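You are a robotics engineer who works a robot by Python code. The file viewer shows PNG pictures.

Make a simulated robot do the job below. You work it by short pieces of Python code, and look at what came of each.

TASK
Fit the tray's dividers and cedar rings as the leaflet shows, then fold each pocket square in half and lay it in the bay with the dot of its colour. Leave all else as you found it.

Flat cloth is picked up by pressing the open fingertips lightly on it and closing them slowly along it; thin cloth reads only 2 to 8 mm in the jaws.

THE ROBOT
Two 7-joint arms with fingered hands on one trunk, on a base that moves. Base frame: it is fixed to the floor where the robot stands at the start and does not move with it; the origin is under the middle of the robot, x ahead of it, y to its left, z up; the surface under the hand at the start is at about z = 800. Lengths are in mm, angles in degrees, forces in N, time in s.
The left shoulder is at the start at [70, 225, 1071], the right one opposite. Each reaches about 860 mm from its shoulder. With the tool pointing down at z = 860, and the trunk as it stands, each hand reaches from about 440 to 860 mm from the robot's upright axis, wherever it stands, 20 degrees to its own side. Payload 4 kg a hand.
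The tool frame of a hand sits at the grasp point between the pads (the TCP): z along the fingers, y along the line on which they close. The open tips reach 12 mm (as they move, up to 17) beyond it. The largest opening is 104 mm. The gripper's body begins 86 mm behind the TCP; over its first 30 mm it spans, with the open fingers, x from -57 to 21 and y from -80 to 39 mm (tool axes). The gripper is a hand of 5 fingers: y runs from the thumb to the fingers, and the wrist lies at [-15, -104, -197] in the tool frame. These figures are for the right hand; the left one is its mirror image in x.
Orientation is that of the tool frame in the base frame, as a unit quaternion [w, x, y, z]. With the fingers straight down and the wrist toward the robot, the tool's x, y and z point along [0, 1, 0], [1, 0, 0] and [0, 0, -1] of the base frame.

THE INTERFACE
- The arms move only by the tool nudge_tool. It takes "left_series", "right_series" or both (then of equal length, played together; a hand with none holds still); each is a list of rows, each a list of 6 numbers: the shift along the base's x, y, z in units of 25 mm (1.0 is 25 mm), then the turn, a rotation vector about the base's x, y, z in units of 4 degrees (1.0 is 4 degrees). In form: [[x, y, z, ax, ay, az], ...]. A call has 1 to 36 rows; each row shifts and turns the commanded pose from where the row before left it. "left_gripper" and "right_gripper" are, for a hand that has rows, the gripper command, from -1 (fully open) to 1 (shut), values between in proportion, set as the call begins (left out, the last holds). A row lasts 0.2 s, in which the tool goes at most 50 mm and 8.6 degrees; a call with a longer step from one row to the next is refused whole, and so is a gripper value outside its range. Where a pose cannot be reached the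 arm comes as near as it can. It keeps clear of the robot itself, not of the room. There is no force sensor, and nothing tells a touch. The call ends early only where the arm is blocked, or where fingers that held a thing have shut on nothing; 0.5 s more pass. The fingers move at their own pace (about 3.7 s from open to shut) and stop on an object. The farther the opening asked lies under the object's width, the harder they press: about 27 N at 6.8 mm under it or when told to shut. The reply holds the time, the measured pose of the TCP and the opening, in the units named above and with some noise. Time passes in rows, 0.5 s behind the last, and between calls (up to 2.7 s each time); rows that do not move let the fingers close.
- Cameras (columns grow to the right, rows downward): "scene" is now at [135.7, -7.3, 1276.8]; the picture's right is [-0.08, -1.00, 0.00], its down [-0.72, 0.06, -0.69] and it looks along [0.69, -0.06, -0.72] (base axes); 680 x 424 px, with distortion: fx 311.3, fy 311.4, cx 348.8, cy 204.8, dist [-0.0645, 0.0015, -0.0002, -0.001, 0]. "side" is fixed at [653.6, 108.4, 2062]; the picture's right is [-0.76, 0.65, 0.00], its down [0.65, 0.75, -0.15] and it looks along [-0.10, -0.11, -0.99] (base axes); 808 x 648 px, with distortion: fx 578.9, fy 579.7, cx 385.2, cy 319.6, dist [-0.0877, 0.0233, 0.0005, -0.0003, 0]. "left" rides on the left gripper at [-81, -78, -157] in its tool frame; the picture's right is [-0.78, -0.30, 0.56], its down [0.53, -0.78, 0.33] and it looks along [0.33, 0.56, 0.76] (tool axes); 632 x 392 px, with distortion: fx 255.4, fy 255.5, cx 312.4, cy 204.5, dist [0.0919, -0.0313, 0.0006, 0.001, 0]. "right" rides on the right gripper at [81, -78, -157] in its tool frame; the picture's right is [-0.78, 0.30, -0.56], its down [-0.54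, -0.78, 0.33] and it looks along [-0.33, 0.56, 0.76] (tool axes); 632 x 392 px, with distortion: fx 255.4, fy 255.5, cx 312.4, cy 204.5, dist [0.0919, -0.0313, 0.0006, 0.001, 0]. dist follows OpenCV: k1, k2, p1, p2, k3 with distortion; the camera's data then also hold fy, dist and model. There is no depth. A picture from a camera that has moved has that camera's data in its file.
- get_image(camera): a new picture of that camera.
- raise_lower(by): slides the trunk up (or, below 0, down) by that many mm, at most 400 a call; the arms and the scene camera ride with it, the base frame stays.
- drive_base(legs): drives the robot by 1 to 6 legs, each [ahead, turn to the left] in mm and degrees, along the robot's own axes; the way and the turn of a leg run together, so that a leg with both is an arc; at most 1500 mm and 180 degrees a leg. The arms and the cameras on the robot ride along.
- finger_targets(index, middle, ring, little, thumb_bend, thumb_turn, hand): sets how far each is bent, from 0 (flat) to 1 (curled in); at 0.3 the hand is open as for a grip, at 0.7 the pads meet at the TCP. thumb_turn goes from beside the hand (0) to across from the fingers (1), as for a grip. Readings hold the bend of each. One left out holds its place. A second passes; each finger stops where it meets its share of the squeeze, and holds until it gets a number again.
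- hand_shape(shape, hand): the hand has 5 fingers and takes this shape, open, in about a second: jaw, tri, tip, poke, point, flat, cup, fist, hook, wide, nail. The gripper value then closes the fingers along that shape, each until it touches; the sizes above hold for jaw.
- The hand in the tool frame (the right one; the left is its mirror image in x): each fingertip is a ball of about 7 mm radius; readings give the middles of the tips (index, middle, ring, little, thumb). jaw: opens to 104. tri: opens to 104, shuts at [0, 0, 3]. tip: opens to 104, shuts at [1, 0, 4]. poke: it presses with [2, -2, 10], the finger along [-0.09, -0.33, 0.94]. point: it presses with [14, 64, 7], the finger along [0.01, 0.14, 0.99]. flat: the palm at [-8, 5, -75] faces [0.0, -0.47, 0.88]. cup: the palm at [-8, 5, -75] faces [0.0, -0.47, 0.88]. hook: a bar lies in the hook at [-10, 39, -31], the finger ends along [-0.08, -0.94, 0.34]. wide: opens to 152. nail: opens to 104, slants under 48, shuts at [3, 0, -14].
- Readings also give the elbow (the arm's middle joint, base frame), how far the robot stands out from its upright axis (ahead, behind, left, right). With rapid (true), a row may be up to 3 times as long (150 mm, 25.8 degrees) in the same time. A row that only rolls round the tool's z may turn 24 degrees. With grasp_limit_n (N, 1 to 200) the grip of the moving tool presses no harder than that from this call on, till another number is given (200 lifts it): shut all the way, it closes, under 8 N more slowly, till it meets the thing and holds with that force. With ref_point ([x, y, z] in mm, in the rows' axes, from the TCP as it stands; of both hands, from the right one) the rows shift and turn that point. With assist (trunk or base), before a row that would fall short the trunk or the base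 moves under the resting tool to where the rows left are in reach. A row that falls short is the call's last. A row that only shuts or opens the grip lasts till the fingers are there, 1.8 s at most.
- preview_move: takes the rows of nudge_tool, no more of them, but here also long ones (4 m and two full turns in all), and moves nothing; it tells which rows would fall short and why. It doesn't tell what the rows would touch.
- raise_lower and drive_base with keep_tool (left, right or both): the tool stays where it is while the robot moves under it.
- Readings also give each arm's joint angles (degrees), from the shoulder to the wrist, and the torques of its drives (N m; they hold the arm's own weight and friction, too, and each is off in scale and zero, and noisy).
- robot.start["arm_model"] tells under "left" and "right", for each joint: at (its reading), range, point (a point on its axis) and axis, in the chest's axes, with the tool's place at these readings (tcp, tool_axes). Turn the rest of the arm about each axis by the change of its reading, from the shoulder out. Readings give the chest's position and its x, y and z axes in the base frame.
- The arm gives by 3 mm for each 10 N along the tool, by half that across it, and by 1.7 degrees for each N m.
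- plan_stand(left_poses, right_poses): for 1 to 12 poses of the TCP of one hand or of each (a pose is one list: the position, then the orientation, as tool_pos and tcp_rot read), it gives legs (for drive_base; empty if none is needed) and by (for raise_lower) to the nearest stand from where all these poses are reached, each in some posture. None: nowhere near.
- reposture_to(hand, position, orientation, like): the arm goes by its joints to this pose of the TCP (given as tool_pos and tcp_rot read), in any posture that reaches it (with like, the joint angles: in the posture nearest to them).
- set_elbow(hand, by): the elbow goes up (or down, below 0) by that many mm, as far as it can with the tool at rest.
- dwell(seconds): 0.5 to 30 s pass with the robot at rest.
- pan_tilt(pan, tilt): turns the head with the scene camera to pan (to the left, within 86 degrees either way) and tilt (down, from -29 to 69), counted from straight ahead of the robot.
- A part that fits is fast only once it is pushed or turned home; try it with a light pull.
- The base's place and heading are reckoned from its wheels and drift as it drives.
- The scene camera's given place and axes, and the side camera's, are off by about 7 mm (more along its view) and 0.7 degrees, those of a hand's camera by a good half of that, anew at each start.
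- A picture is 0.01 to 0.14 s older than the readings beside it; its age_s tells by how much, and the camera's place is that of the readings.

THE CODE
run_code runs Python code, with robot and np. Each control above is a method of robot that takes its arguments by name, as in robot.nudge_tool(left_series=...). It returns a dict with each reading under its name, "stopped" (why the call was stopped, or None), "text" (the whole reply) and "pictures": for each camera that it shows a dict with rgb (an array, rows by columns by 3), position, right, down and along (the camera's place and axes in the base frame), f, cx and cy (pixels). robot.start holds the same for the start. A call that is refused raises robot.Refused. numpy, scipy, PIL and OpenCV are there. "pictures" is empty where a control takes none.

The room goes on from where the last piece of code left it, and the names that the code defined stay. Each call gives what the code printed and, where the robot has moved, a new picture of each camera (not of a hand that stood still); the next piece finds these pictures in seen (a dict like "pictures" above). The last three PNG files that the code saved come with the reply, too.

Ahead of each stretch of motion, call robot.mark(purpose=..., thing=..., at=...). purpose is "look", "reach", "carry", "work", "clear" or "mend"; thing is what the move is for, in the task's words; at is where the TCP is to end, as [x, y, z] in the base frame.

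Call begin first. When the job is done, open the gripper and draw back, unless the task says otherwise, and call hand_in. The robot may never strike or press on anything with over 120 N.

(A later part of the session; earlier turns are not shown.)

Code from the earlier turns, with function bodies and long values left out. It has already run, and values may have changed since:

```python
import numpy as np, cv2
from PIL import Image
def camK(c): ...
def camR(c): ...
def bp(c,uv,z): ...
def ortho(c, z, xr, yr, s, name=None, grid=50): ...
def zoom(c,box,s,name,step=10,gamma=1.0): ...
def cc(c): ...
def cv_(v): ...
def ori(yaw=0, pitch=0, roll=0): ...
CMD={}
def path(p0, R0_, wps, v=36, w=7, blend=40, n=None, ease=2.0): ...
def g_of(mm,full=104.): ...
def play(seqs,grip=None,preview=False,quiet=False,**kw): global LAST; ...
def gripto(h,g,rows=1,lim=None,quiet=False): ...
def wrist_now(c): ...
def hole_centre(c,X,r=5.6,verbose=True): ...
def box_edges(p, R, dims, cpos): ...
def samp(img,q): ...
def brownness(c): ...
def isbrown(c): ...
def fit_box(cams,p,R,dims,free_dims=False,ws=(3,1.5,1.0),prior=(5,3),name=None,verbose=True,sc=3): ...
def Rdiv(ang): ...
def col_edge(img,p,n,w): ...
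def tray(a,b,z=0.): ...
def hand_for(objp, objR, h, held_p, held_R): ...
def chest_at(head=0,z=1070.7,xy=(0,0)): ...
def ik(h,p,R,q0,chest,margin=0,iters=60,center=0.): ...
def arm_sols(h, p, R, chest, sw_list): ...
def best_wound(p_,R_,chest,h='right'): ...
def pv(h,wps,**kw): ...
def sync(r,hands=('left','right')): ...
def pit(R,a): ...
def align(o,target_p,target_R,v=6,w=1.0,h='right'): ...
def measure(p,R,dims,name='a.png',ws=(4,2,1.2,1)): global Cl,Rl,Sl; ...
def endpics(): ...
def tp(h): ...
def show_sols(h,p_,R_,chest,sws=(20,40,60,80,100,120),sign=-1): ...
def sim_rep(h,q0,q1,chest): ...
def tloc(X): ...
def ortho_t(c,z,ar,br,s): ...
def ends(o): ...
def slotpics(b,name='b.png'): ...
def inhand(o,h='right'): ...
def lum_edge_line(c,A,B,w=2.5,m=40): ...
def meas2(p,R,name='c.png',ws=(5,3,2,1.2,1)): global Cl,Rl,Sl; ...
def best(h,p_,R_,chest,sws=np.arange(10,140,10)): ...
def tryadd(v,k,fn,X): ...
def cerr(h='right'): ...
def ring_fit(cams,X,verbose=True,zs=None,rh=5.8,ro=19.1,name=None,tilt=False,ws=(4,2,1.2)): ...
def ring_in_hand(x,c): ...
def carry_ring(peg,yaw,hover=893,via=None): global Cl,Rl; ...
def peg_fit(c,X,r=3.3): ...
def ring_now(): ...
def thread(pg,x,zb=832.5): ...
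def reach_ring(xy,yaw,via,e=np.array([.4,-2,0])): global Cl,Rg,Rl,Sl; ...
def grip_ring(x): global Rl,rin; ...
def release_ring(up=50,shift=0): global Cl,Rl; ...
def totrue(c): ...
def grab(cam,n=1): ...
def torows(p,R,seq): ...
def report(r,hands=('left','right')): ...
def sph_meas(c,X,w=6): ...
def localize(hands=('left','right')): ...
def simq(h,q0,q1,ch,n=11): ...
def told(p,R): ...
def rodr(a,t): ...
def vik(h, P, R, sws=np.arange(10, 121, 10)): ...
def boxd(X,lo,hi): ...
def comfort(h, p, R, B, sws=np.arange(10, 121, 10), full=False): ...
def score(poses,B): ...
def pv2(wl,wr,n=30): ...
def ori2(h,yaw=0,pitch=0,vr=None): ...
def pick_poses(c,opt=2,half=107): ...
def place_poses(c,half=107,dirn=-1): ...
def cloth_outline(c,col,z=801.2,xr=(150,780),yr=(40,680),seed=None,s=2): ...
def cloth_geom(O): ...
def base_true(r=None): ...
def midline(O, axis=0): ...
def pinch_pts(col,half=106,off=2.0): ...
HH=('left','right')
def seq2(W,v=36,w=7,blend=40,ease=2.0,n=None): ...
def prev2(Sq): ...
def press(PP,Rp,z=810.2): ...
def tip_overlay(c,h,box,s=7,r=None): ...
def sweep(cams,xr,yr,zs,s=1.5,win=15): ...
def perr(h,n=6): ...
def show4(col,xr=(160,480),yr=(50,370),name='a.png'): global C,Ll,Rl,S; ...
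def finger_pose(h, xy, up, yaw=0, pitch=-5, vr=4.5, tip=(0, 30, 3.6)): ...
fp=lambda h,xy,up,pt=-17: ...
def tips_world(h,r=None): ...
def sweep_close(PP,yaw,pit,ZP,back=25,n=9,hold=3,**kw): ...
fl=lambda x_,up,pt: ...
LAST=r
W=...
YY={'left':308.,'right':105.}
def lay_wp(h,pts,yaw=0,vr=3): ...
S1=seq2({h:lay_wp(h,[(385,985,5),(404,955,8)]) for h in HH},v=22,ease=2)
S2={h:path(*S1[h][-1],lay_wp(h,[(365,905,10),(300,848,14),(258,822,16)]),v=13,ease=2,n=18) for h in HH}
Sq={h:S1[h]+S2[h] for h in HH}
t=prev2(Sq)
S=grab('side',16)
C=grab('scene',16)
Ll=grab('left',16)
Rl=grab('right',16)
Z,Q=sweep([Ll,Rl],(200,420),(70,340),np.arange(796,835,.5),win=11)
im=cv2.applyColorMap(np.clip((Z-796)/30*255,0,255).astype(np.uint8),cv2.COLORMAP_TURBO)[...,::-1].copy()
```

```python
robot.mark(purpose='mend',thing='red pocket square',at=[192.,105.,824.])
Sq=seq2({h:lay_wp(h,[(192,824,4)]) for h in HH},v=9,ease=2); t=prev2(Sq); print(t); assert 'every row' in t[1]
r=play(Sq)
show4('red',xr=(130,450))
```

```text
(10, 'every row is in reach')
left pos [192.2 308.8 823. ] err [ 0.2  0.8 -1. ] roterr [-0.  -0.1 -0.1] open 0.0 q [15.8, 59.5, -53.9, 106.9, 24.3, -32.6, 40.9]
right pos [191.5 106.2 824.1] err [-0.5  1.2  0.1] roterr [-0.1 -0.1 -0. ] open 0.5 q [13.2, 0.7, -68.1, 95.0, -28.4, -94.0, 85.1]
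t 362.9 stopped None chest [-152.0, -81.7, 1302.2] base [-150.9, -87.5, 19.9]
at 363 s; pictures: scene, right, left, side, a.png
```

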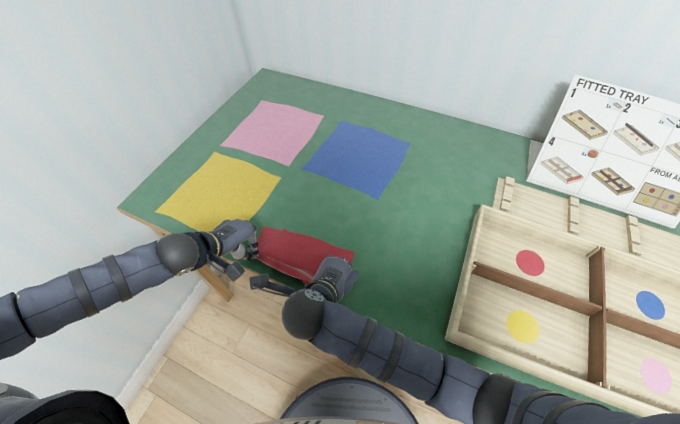

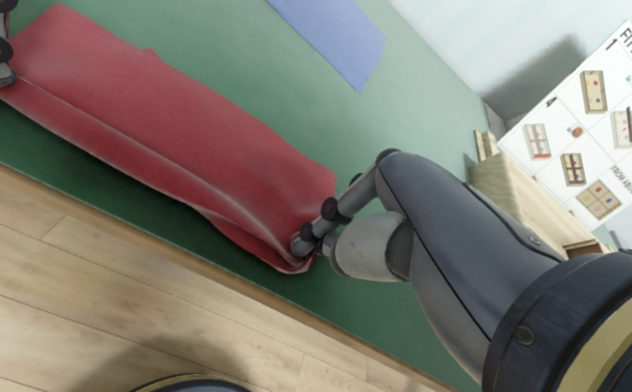

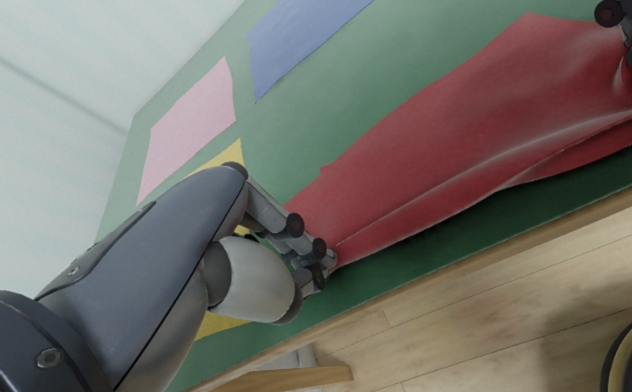

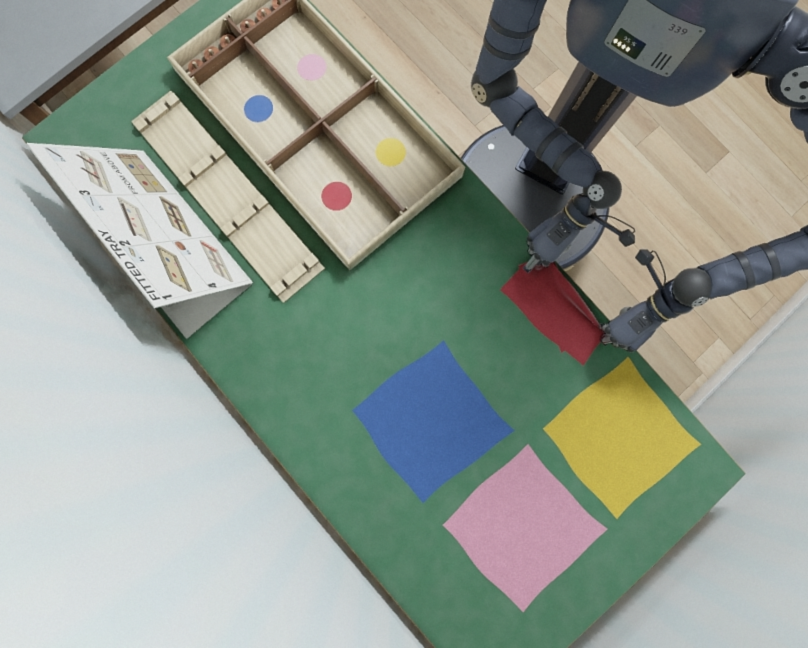

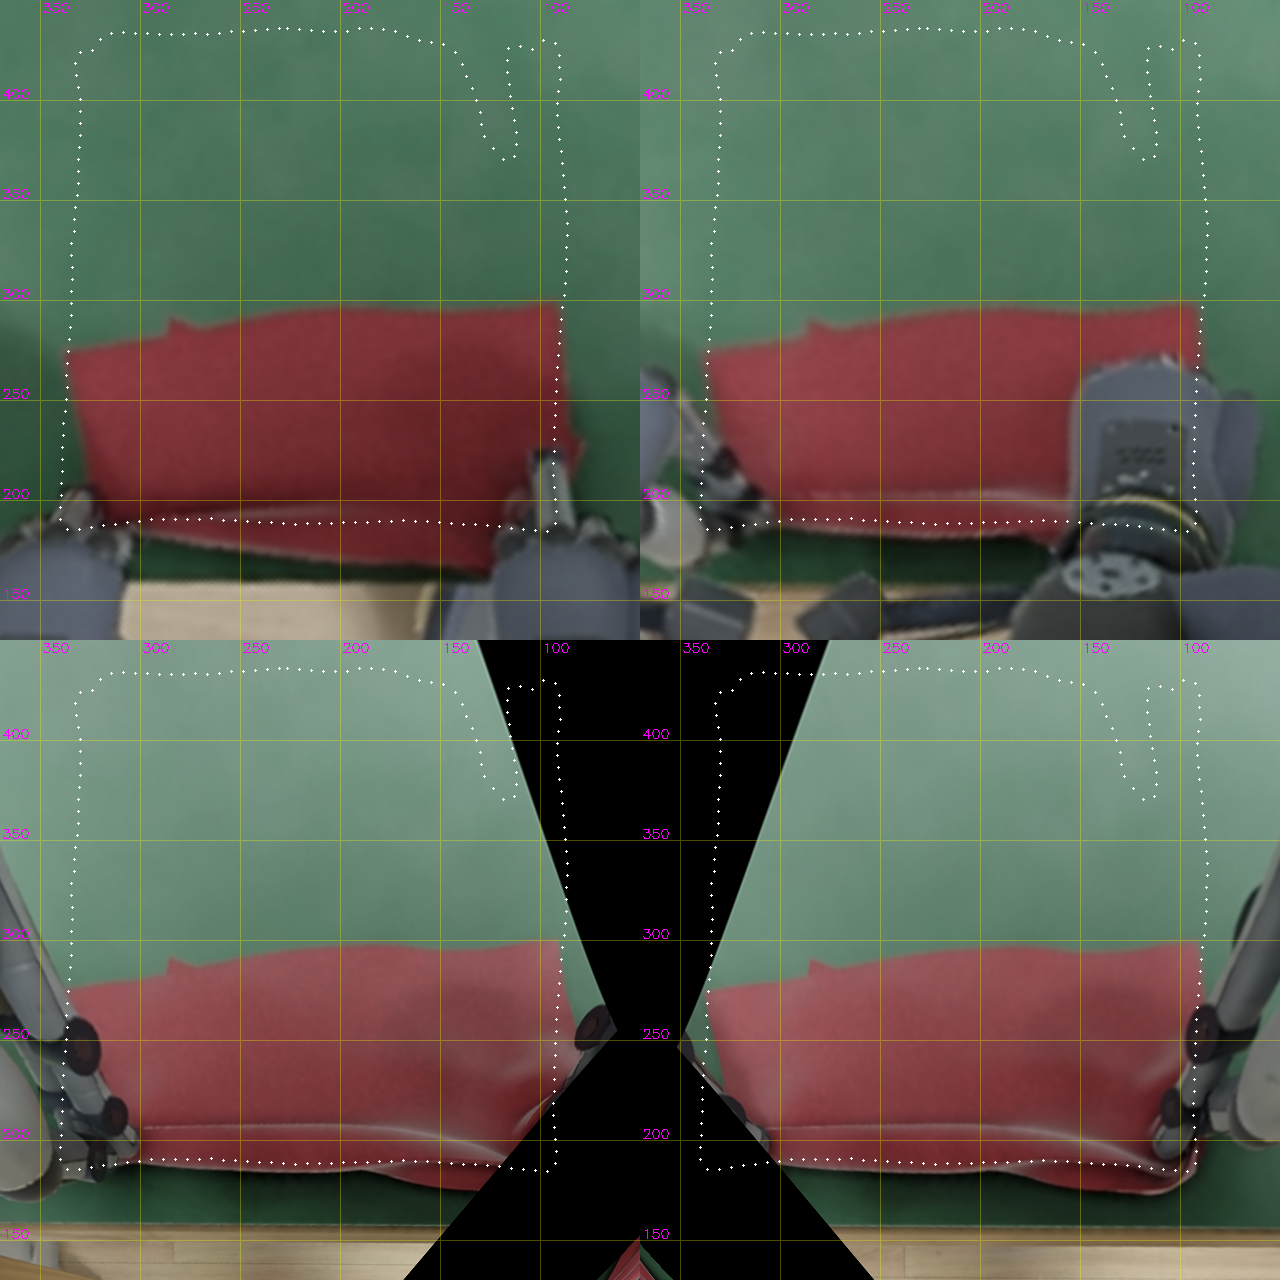

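```python
robot.mark(purpose='mend',thing='red pocket square',at=[420.,105.,822.])
S1=seq2({h:lay_wp(h,[(205,900,4),(228,975,4)]) for h in HH},v=20,ease=2)
S2={h:path(*S1[h][-1],lay_wp(h,[(245,930,2),(300,885,-2),(370,845,-8),(420,822,-12)]),v=14,ease=2,n=21) for h in HH}
t=prev2({h:S1[h]+S2[h] for h in HH}); print(t); assert 'every row' in t[1]
r=play(S1,quiet=True); Lh=grab('left',6); Rh=grab('right',6); Ch=grab('scene',6)
r=play(S2)
show4('red')
Image.fromarray(np.vstack([Lh['rgb'],Rh['rgb']]).astype(np.uint8)).save('b.png')
```

```text
(31, 'every row is in reach')
left pos [420.7 307.8 821. ] err [ 0.7 -0.2 -1. ] roterr [-0.1 -0.1  0. ] open 0.0 q [53.6, 17.7, -59.4, 43.2, 56.6, -51.1, 0.9]
right pos [420.  105.  822.6] err [-0.   0.   0.6] roterr [-0.1 -0.2 -0. ] open 0.5 q [38.0, -1.0, -44.6, 61.0, 4.4, -75.5, 61.8]
t 370.0 stopped None chest [-151.9, -81.7, 1301.7] base [-150.9, -87.6, 19.9]
at 370 s; pictures: scene, right, left, side, a.png, b.png
```

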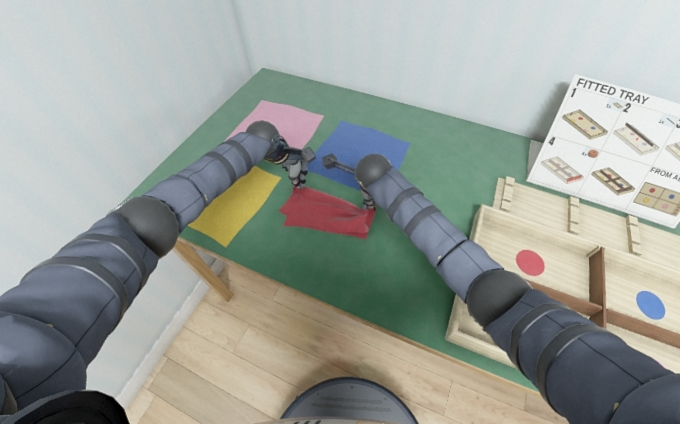

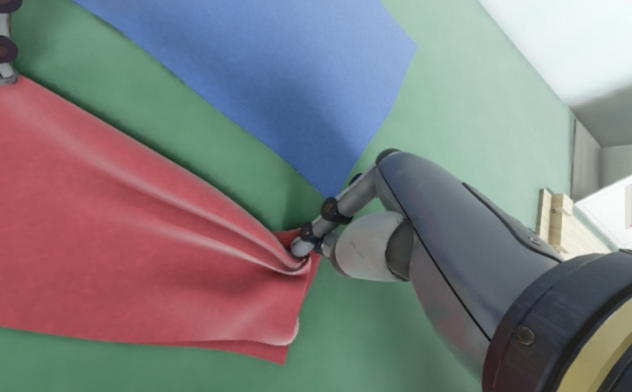

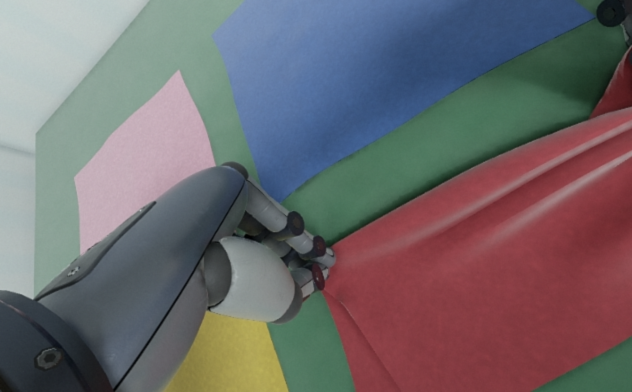

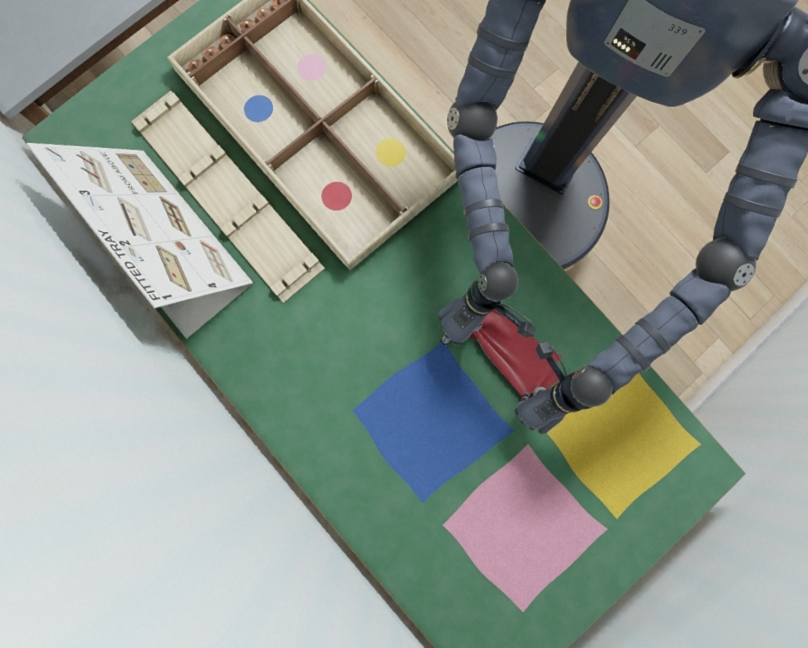

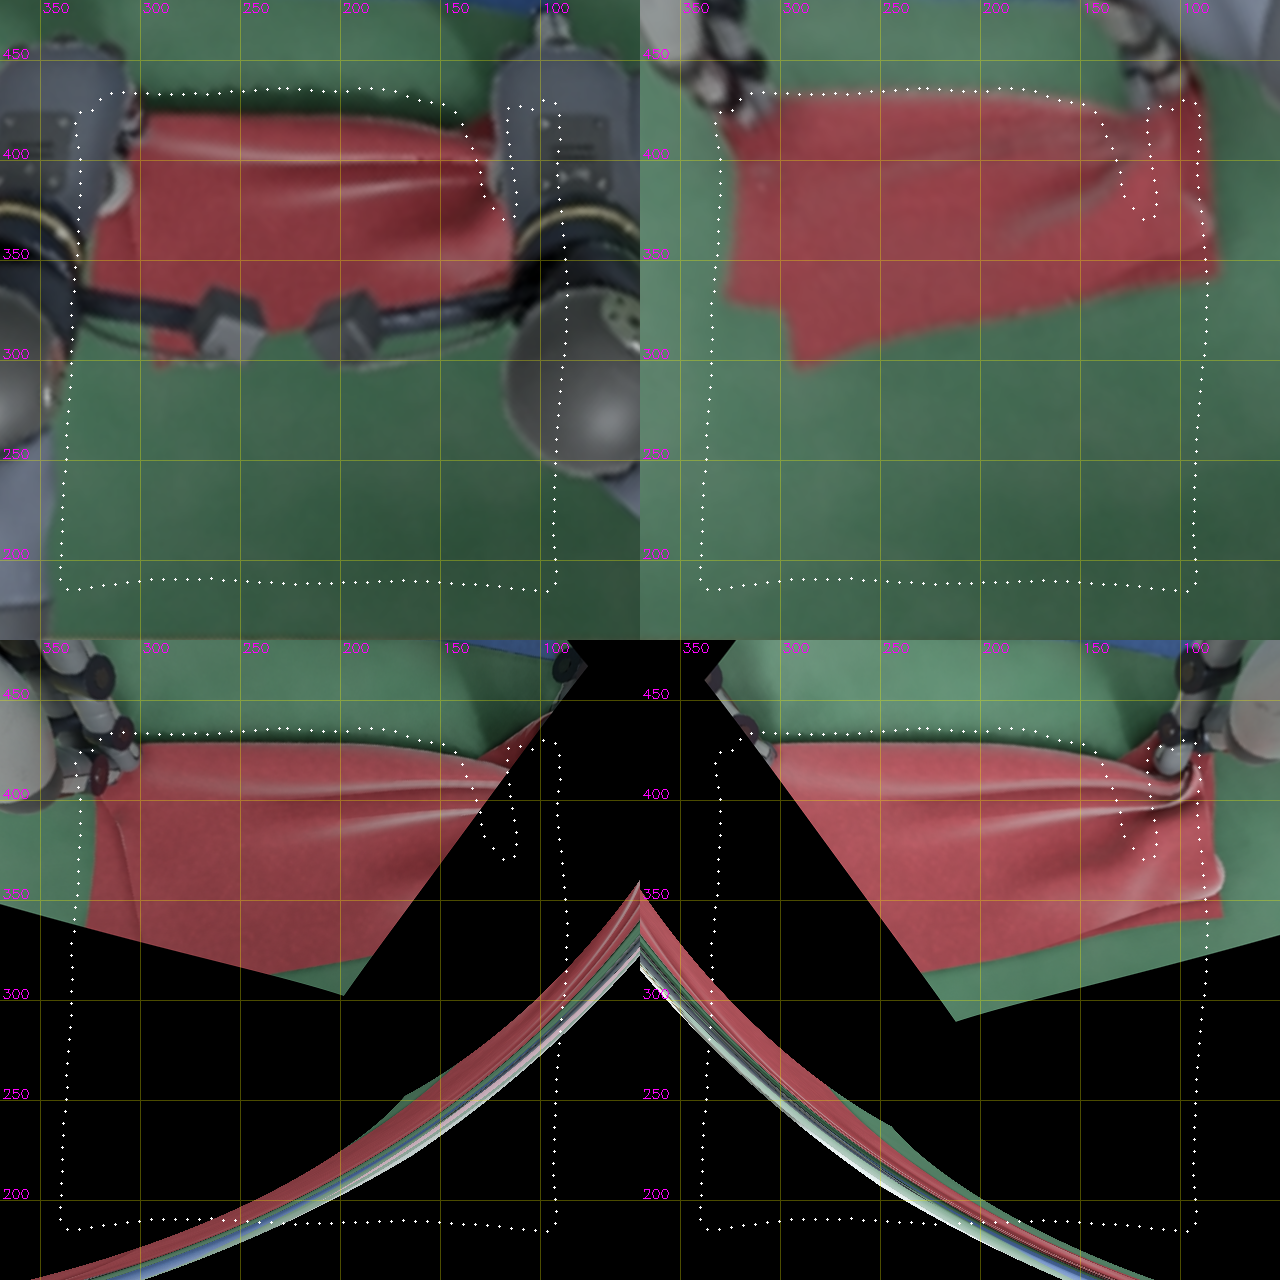

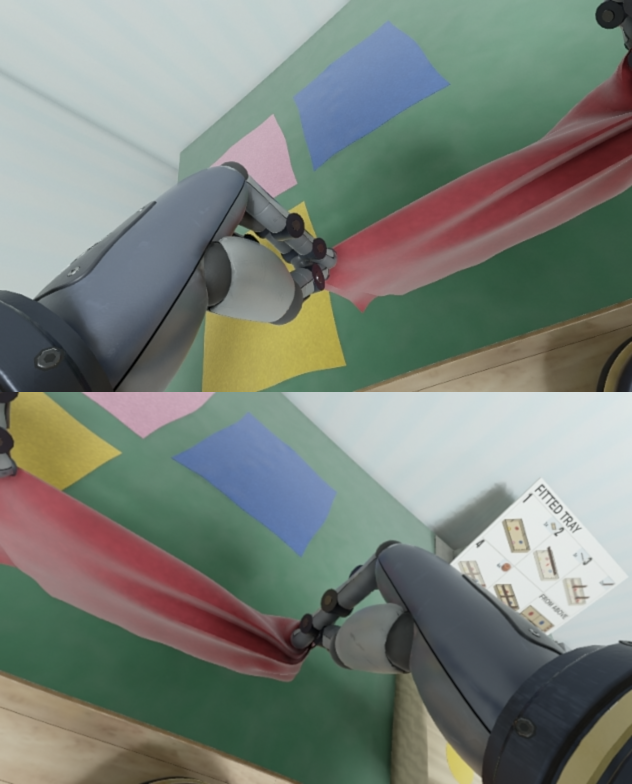

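```python
robot.mark(purpose='mend',thing='red pocket square',at=[380.,105.,870.])
Sq={h:[(CMD[h][0]+[0,0,i*.6],CMD[h][1]) for i in range(1,10)] for h in HH}
for h in HH: Sq[h]+=path(*Sq[h][-1],[(Sq[h][-1][0]+[0,0,25],None),(np.array([375,YY[h],872.]),ori2(h,0,0,3))],v=16,blend=15)
r=play(Sq,{h:g_of(44) for h in HH})
if r['stopped']: sync(None)
show4('red')
```

```text
left pos [375.7 308.2 871.1] err [ 0.7  0.2 -0.9] roterr [ 0.  -0.1 -0. ] open 43.7 q [44.8, 36.4, -58.9, 78.2, 47.1, -47.2, 19.2]
right pos [375.1 104.5 872. ] err [ 0.1 -0.5  0. ] roterr [ 0.2 -0.1 -0.1] open 43.7 q [31.5, 3.2, -51.9, 83.6, -7.5, -85.7, 70.8]
t 374.5 stopped None chest [-151.8, -82.0, 1302.2] base [-150.9, -87.5, 19.9]
at 374 s; pictures: scene, right, left, side, a.png
```

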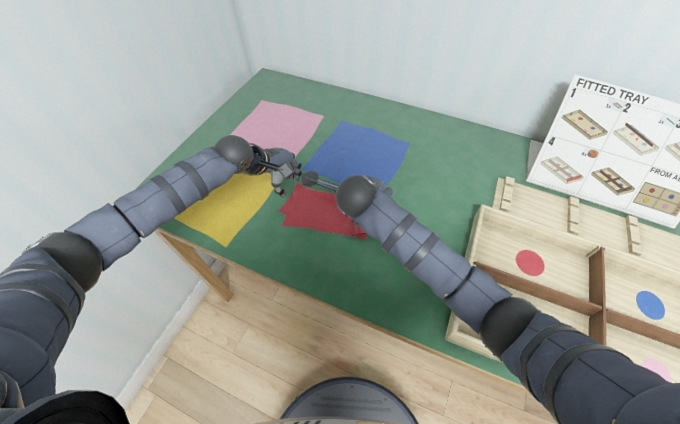

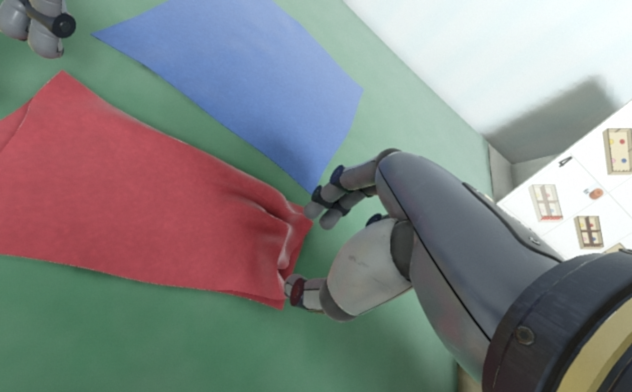

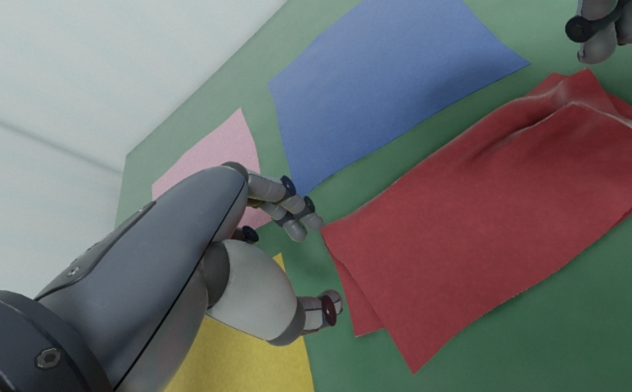

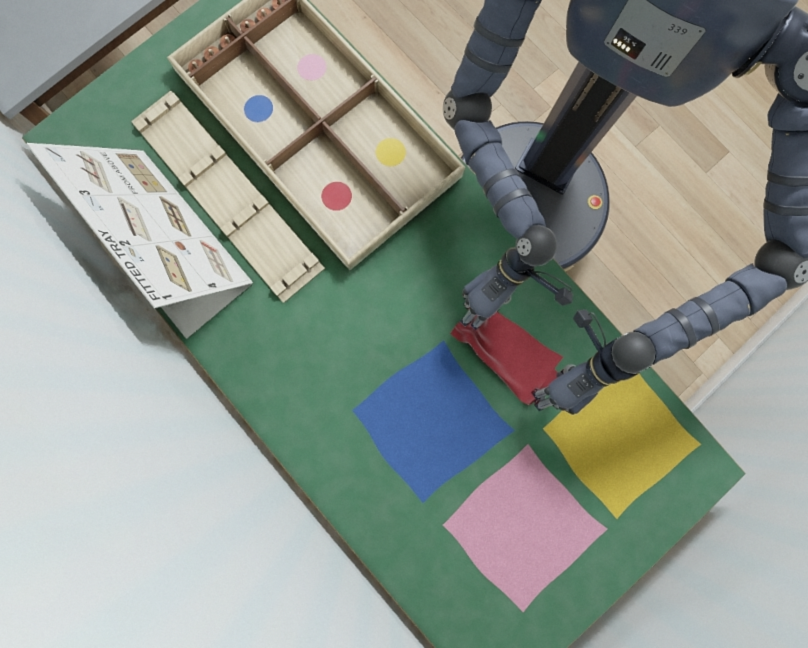

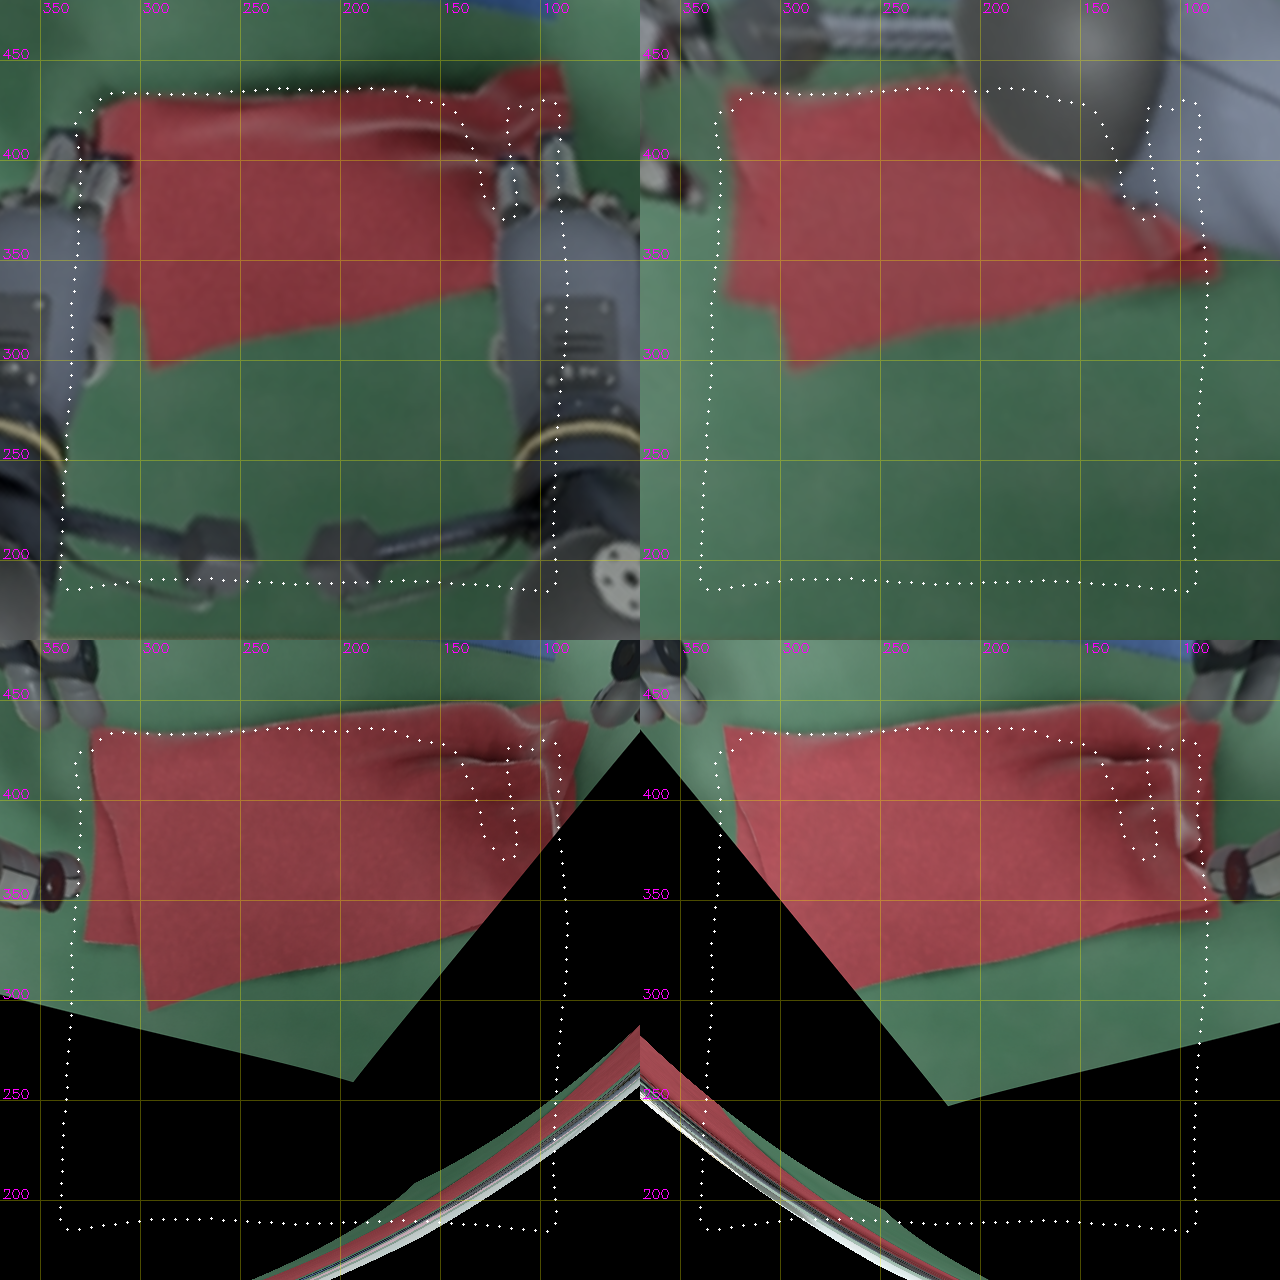

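```python
import inspect
show4('red',(190,510),(40,360),'a.png')
Image.fromarray(S['rgb']).save('b.png')
Image.fromarray(np.vstack([Ll['rgb'],Rl['rgb']])).resize((1264,1568),Image.LANCZOS).save('c.png')
print({k:v for k,v in LAST.items() if k not in('pictures','text')})
```

```text
{'stopped': None, 'clock': 374.5, 'left_tool_pos': [372.7, 308.5, 871.1], 'left_tcp_rot': [0.019, 0.706, 0.708, -0.018], 'left_opening': 43.7, 'left_shape': 'tri', 'left_bend': [0.53, 0.53, 0.95, 0.96, 0.53, 1.0], 'left_fingertips': [[-8.2, 28.8, 4.0], [8.4, 29.0, 4.3], [25.4, -7.4, -56.3], [36.1, -8.1, -61.6], [-0.2, -30.8, 3.6]], 'left_joint angles': [44.8, 36.4, -58.9, 78.2, 47.1, -47.2, 19.2], 'left_joint torques': [14.75, 1.5, 6.1, 3.95, -0.16, 0.71, -0.18], 'left_elbow': [-33.0, 393.0, 1114.0], 'right_tool_pos': [372.7, 104.8, 872.0], 'right_tcp_rot': [-0.019, 0.706, 0.707, 0.02], 'right_opening': 43.7, 'right_shape': 'tri', 'right_bend': [0.53, 0.53, 0.95, 0.96, 0.53, 1.0], 'right_fingertips': [[8.1, 28.4, 3.7], [-9.4, 29.4, 3.9], [-24.4, -7.6, -55.2], [-36.5, -7.8, -62.9], [0.1, -30.3, 2.7]], 'right_joint angles': [31.5, 3.2, -51.9, 83.6, -7.5, -85.7, 70.8], 'right_joint torques': [11.1, -5.1, 4.91, 6.19, -0.64, 0.24, 0.04], 'right_elbow': [163.0, -211.0, 1027.0], "left joints allow a turn about the tool's z of": [70.0, -130.0], "right joints allow a turn about the tool's z of": [40.0, -160.0], 'trunk travel left (down, up)': [-797.0, 143.0], 'robot x, y, heading': [-150.9, -87.5, 19.9], 'stands out': [690.0, 270.0, 490.0, 310.0], 'chest position': [-151.8, -82.0, 1302.2], 'chest axes': [[0.9414, 0.3374, -0.0001], [-0.3374, 0.9414, 0.0], [0.0001, 0.0, 1.0]], 'head pan, tilt': [3.1, 55.0]}
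at 374 s; pictures: a.png, b.png, c.png
```

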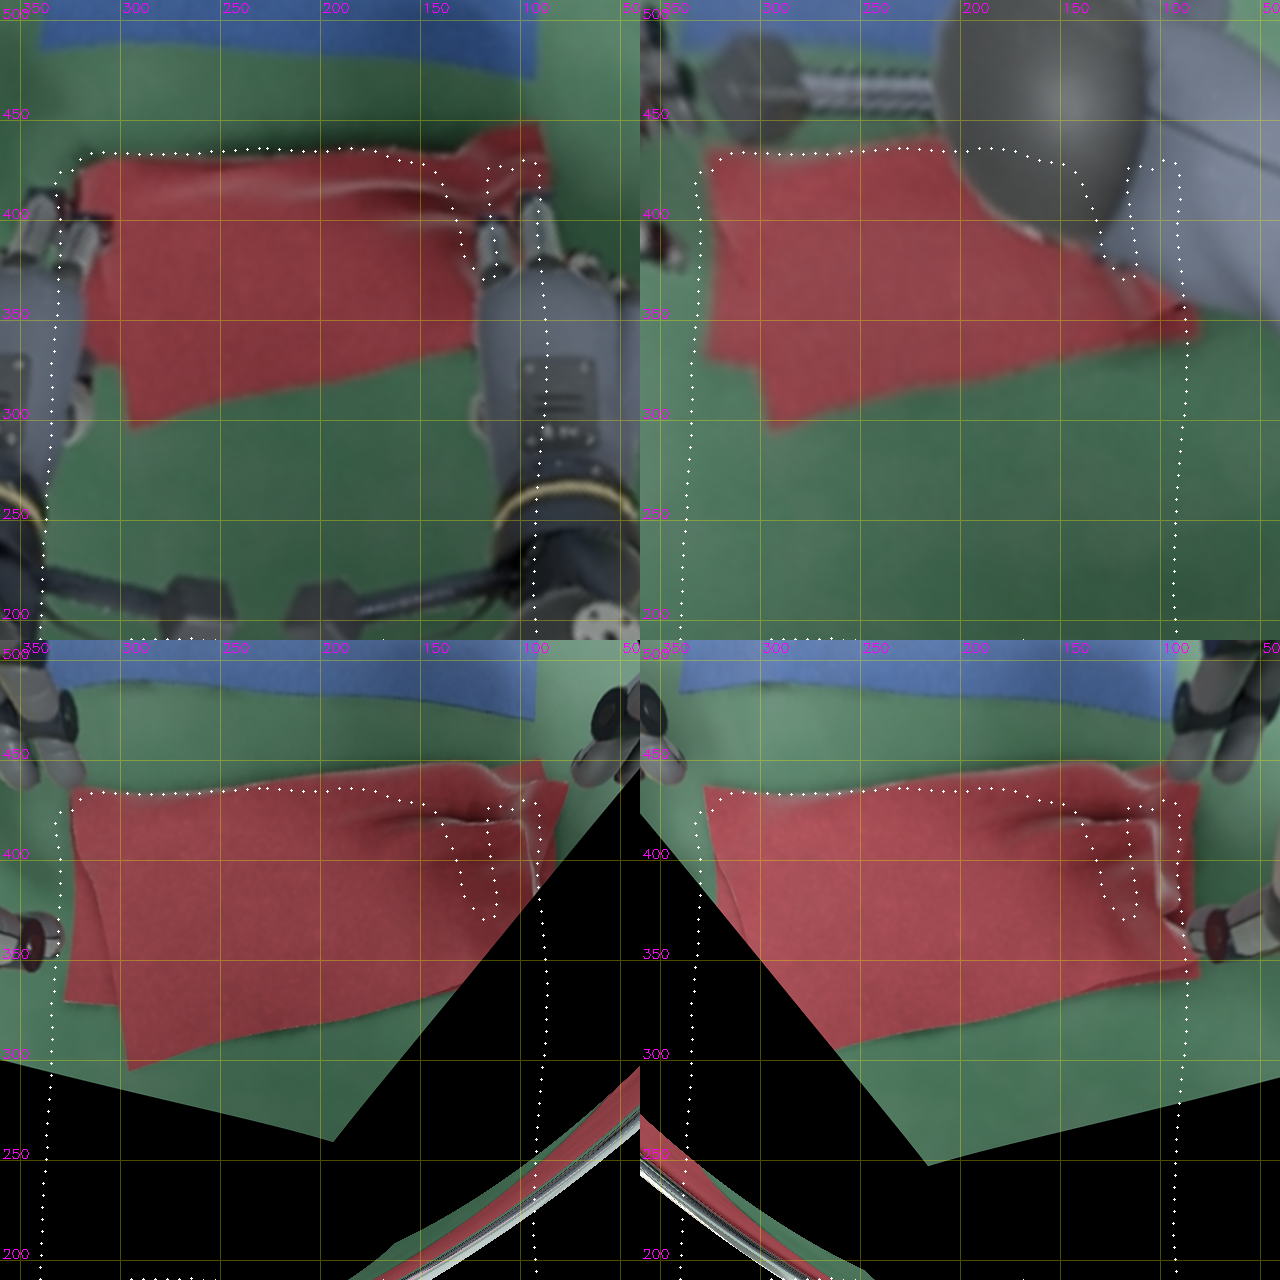

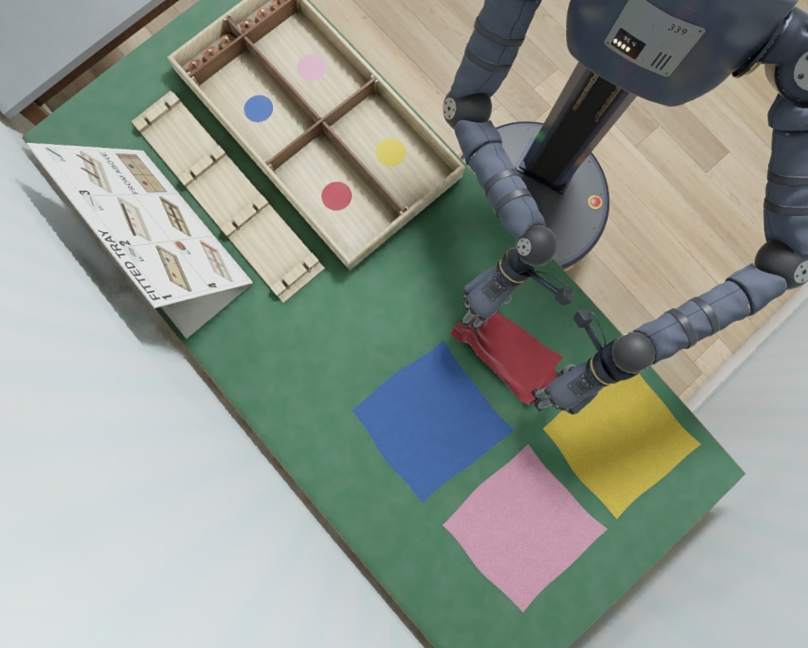

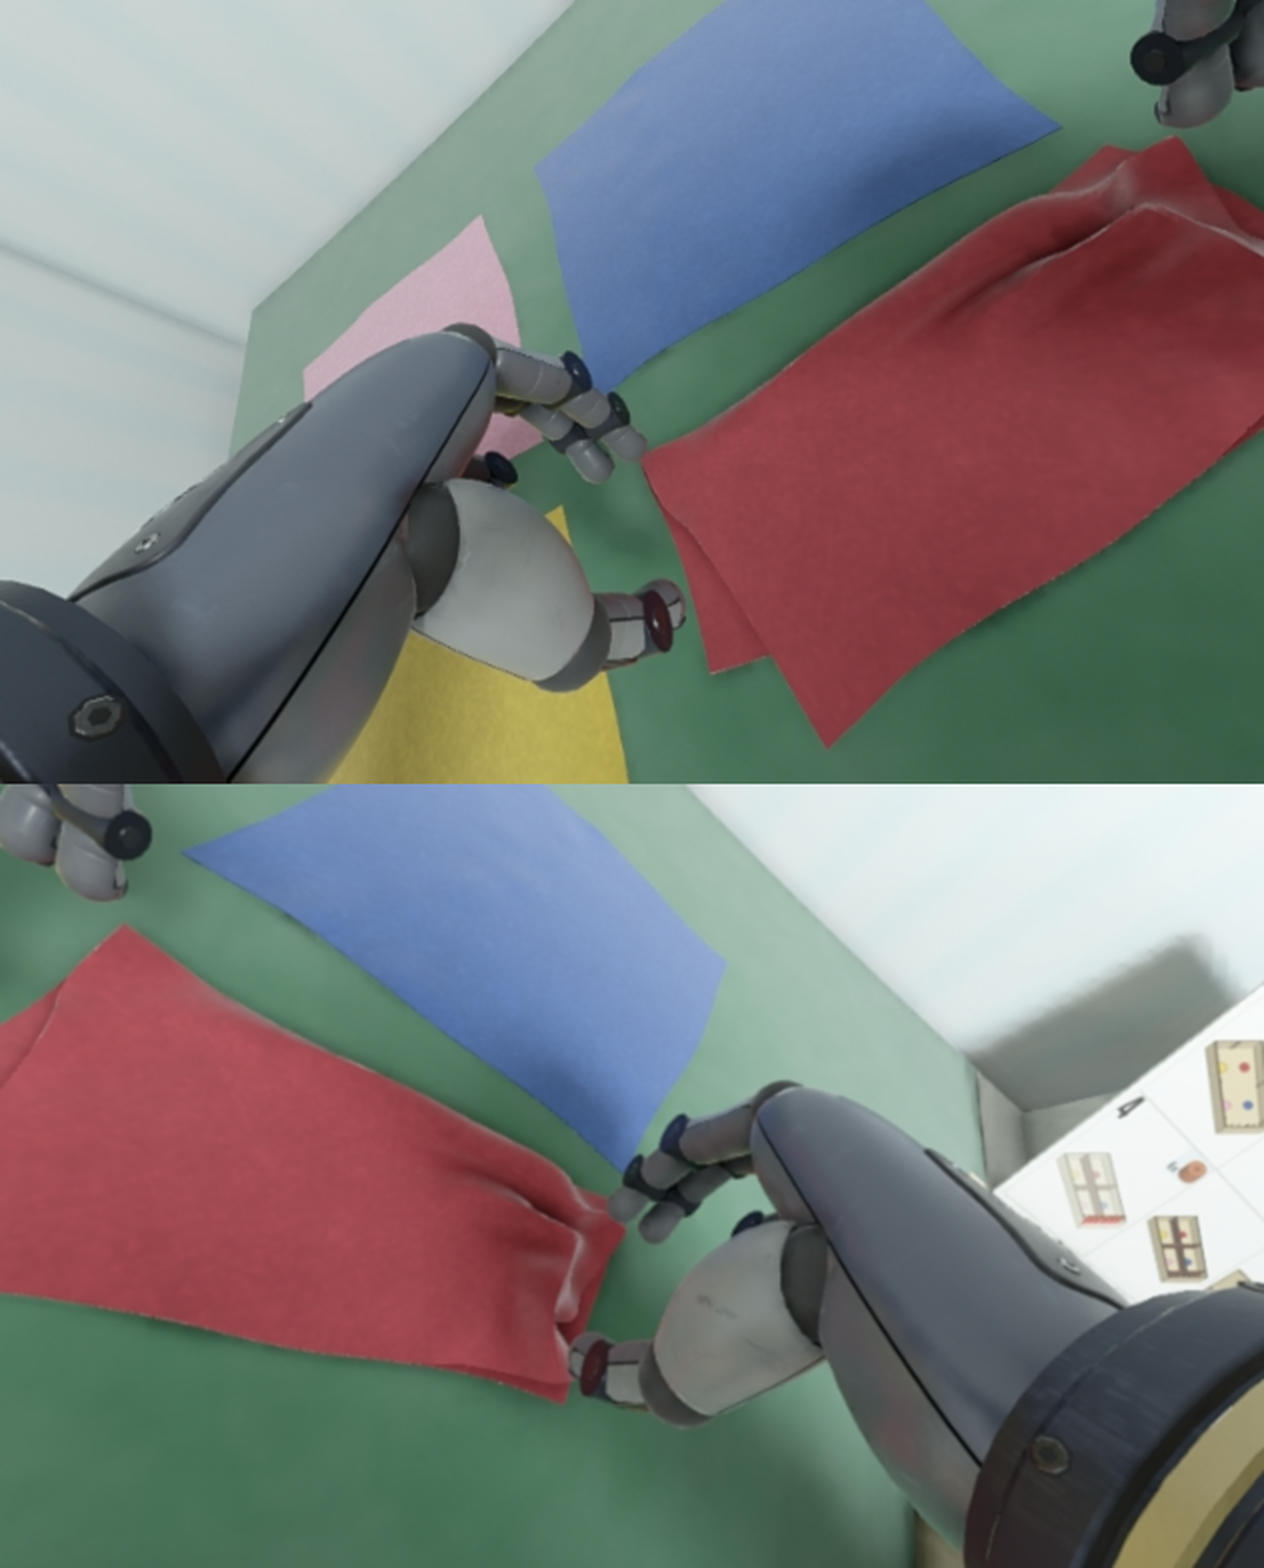

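```python
Rl=grab('right',16); Ll=grab('left',16)
def enh(c,box,s):
    x0,y0,x1,y1=box; a=c['rgb'][y0:y1,x0:x1].astype(np.float32)
    a=cv2.resize(a,None,fx=s,fy=s,interpolation=cv2.INTER_CUBIC); return np.clip((a-20)*1.5,0,255).astype(np.uint8)
Image.fromarray(enh(Rl,(170,170,330,325),7)).save('a.png')
Image.fromarray(enh(Ll,(480,55,632,230),6)).save('b.png')
```

```text
at 374 s; pictures: a.png, b.png
```

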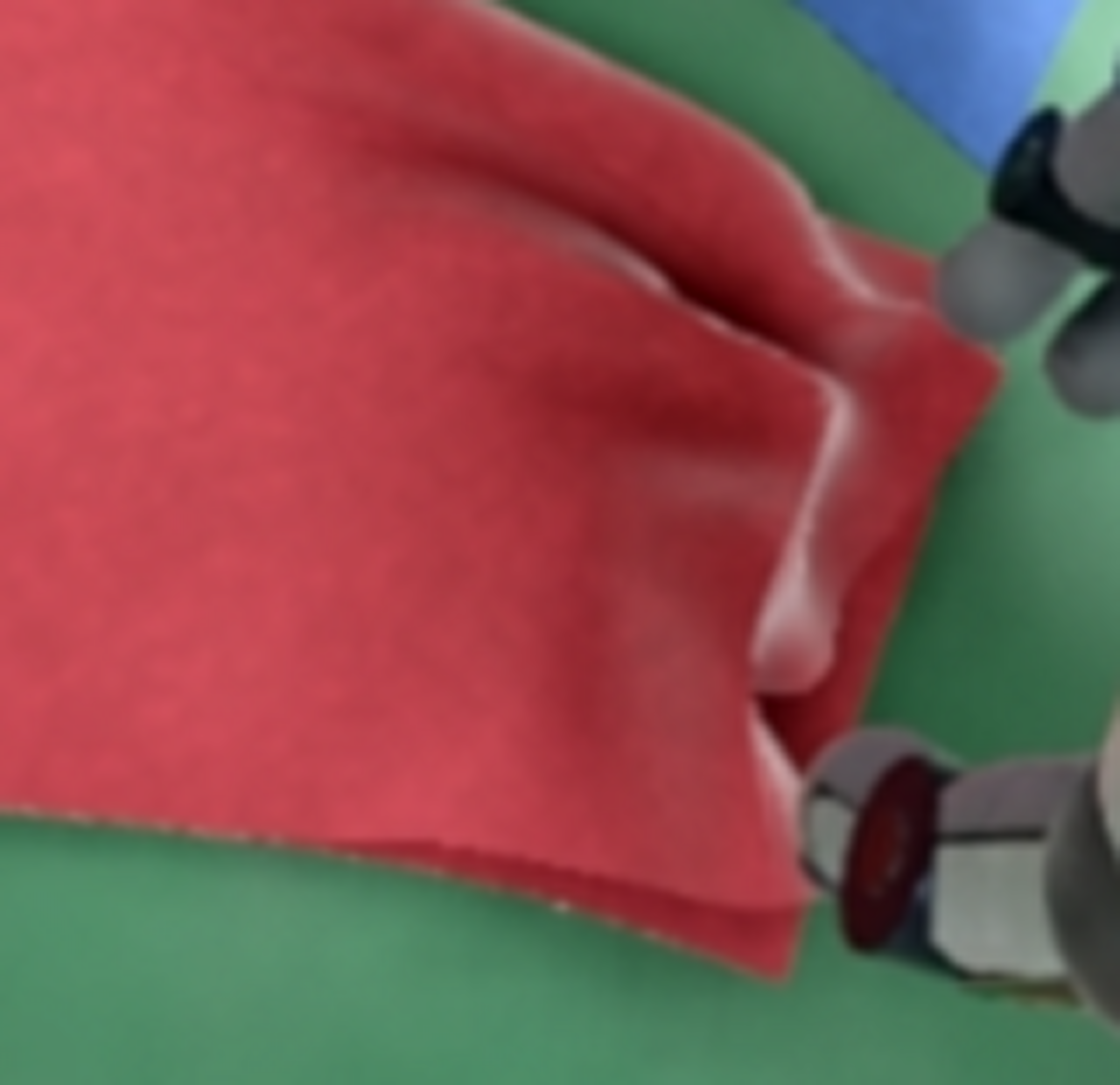

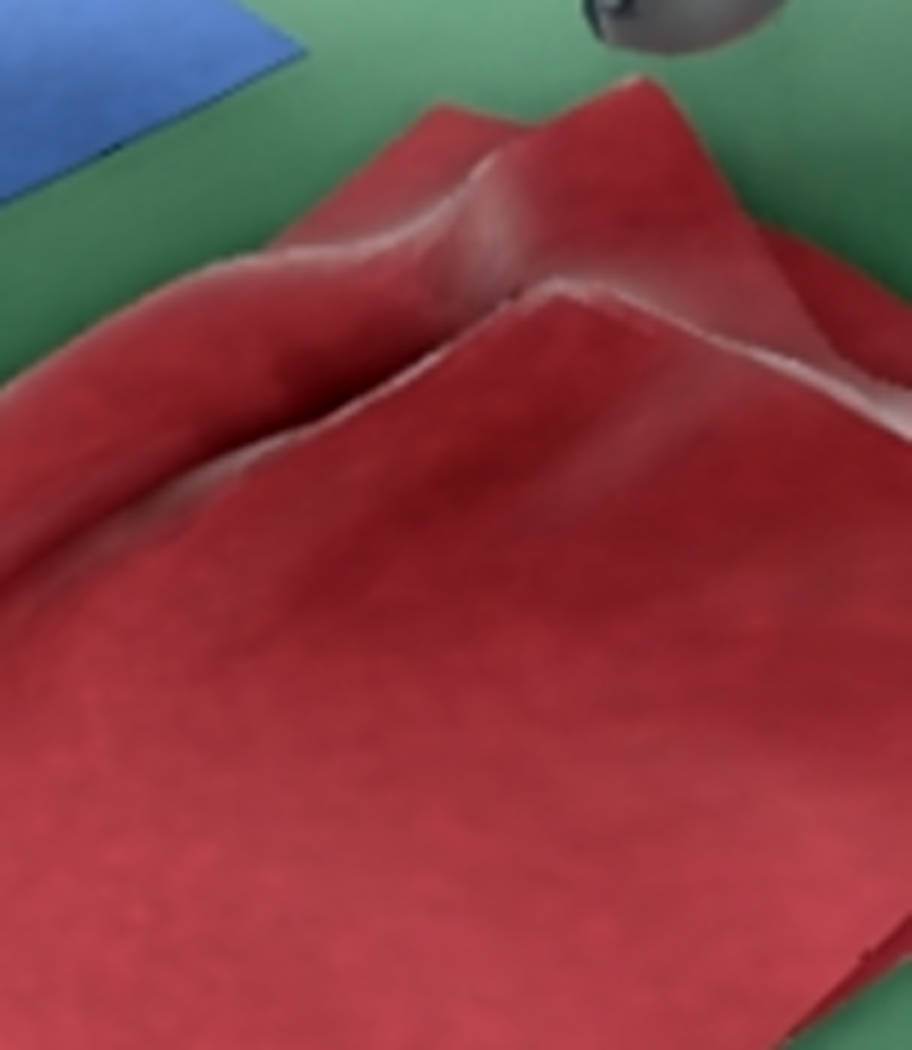

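```python
def ray(c,uv):
    c=cc(c); p=np.array(c['position'],float); q=np.array(bp(c,uv,700.)).ravel(); d=q-p; return p,d/np.linalg.norm(d)
def tri2(obs):
    A=np.zeros((3,3));b=np.zeros(3)
    for c,uv in obs:
        p,d=ray(c,uv); M=np.eye(3)-np.outer(d,d); A+=M;b+=M@p
    X=np.linalg.solve(A,b); return X.round(1),[round(float(np.linalg.norm(np.cross(X-ray(c,uv)[0],ray(c,uv)[1]))),1) for c,uv in obs]
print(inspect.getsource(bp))
print(tri2([(Rl,(288.6,225)),(Ll,(572.5,102.5))]))
print(tri2([(Rl,(312.9,222.9)),(Ll,(587.5,68))]))
for nm,uv in dict(corner=(810,900),botcorner=(790,980),notch=(752,695),bulge=(800,670),edge1=(500,845),edge2=(340,850)).items():
    u=(170+uv[0]/7-.5,170+uv[1]/7-.5); print(nm,[np.array(bp(cc(Rl),u,z)).ravel()[:2].round(0).tolist() for z in (801,810,820)])
Z,Q=sweep([Ll,Rl],(280,470),(60,340),np.arange(798,840,1.),s=2,win=13)
im=cv2.applyColorMap(np.clip((Z-798)*6,0,255).astype(np.uint8),cv2.COLORMAP_JET)[...,::-1].copy(); im[Q<.35]=0
Image.fromarray(np.vstack([im,ortho(cc(Rl),812,(280,470),(60,340),2)])).resize((1120,1520)).save('a.png')
```

```text
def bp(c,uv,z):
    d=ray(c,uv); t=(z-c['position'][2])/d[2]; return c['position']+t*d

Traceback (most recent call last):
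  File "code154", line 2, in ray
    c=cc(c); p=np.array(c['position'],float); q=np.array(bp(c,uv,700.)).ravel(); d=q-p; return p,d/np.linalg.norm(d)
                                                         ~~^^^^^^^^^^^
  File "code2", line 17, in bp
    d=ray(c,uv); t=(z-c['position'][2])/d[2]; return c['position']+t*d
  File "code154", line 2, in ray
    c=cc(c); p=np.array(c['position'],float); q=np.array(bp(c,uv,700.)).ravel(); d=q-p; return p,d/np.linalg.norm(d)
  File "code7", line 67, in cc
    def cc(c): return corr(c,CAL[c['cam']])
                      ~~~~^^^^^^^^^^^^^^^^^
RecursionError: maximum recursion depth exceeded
at 374 s; pictures: none, as the robot has not moved
```

```python
def ray(c,uv):
    p=cv2.undistortPointsIter(np.array([[uv]],float),camK(c),np.array(c['dist'],float),None,None,(3,50,1e-9))[0,0]
    d=camR(c).T@np.array([p[0],p[1],1.]); return d/np.linalg.norm(d)
def tri2(obs):
    A=np.zeros((3,3));b=np.zeros(3); obs=[(cc(c),uv) for c,uv in obs]
    for c,uv in obs:
        d=ray(c,uv);M=np.eye(3)-np.outer(d,d);A+=M;b+=M@c['position']
    X=np.linalg.solve(A,b)
    return X.round(1),[round(float(np.linalg.norm(np.cross(X-c['position'],ray(c,uv)))),1) for c,uv in obs]
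print(tri2([(Rl,(288.1,224.5)),(Ll,(572,102))]))
print(tri2([(Rl,(312.4,222.4)),(Ll,(587,67.5))]))
for nm,uv in dict(corner=(810,900),botcorner=(790,980),notch=(752,695),bulge=(800,670),edge1=(500,845),edge2=(340,850)).items():
    u=(170+uv[0]/7-.5,170+uv[1]/7-.5); print(nm,[np.array(bp(cc(Rl),u,z)).ravel()[:2].round(0).tolist() for z in (801,810,820)])
Z,Q=sweep([Ll,Rl],(280,470),(60,340),np.arange(798,840,1.),s=2,win=13)
im=cv2.applyColorMap(np.clip((Z-798)*6,0,255).astype(np.uint8),cv2.COLORMAP_JET)[...,::-1].copy(); im[Q<.35]=0
Image.fromarray(np.vstack([im,ortho(cc(Rl),812,(280,470),(60,340),2)])).resize((1120,1520)).save('a.png')
```

```text
(array([408.7, 112.2, 821.5]), [0.3, 0.3])
(array([428.8,  86.7, 816.2]), [0.6, 0.6])
corner [[352.0, 81.0], [349.0, 84.0], [347.0, 88.0]]
botcorner [[342.0, 79.0], [340.0, 83.0], [338.0, 87.0]]
notch [[372.0, 99.0], [369.0, 102.0], [366.0, 105.0]]
bulge [[378.0, 94.0], [375.0, 97.0], [371.0, 101.0]]
edge1 [[342.0, 122.0], [340.0, 124.0], [338.0, 126.0]]
edge2 [[334.0, 139.0], [332.0, 140.0], [331.0, 142.0]]
at 374 s; pictures: a.png
```

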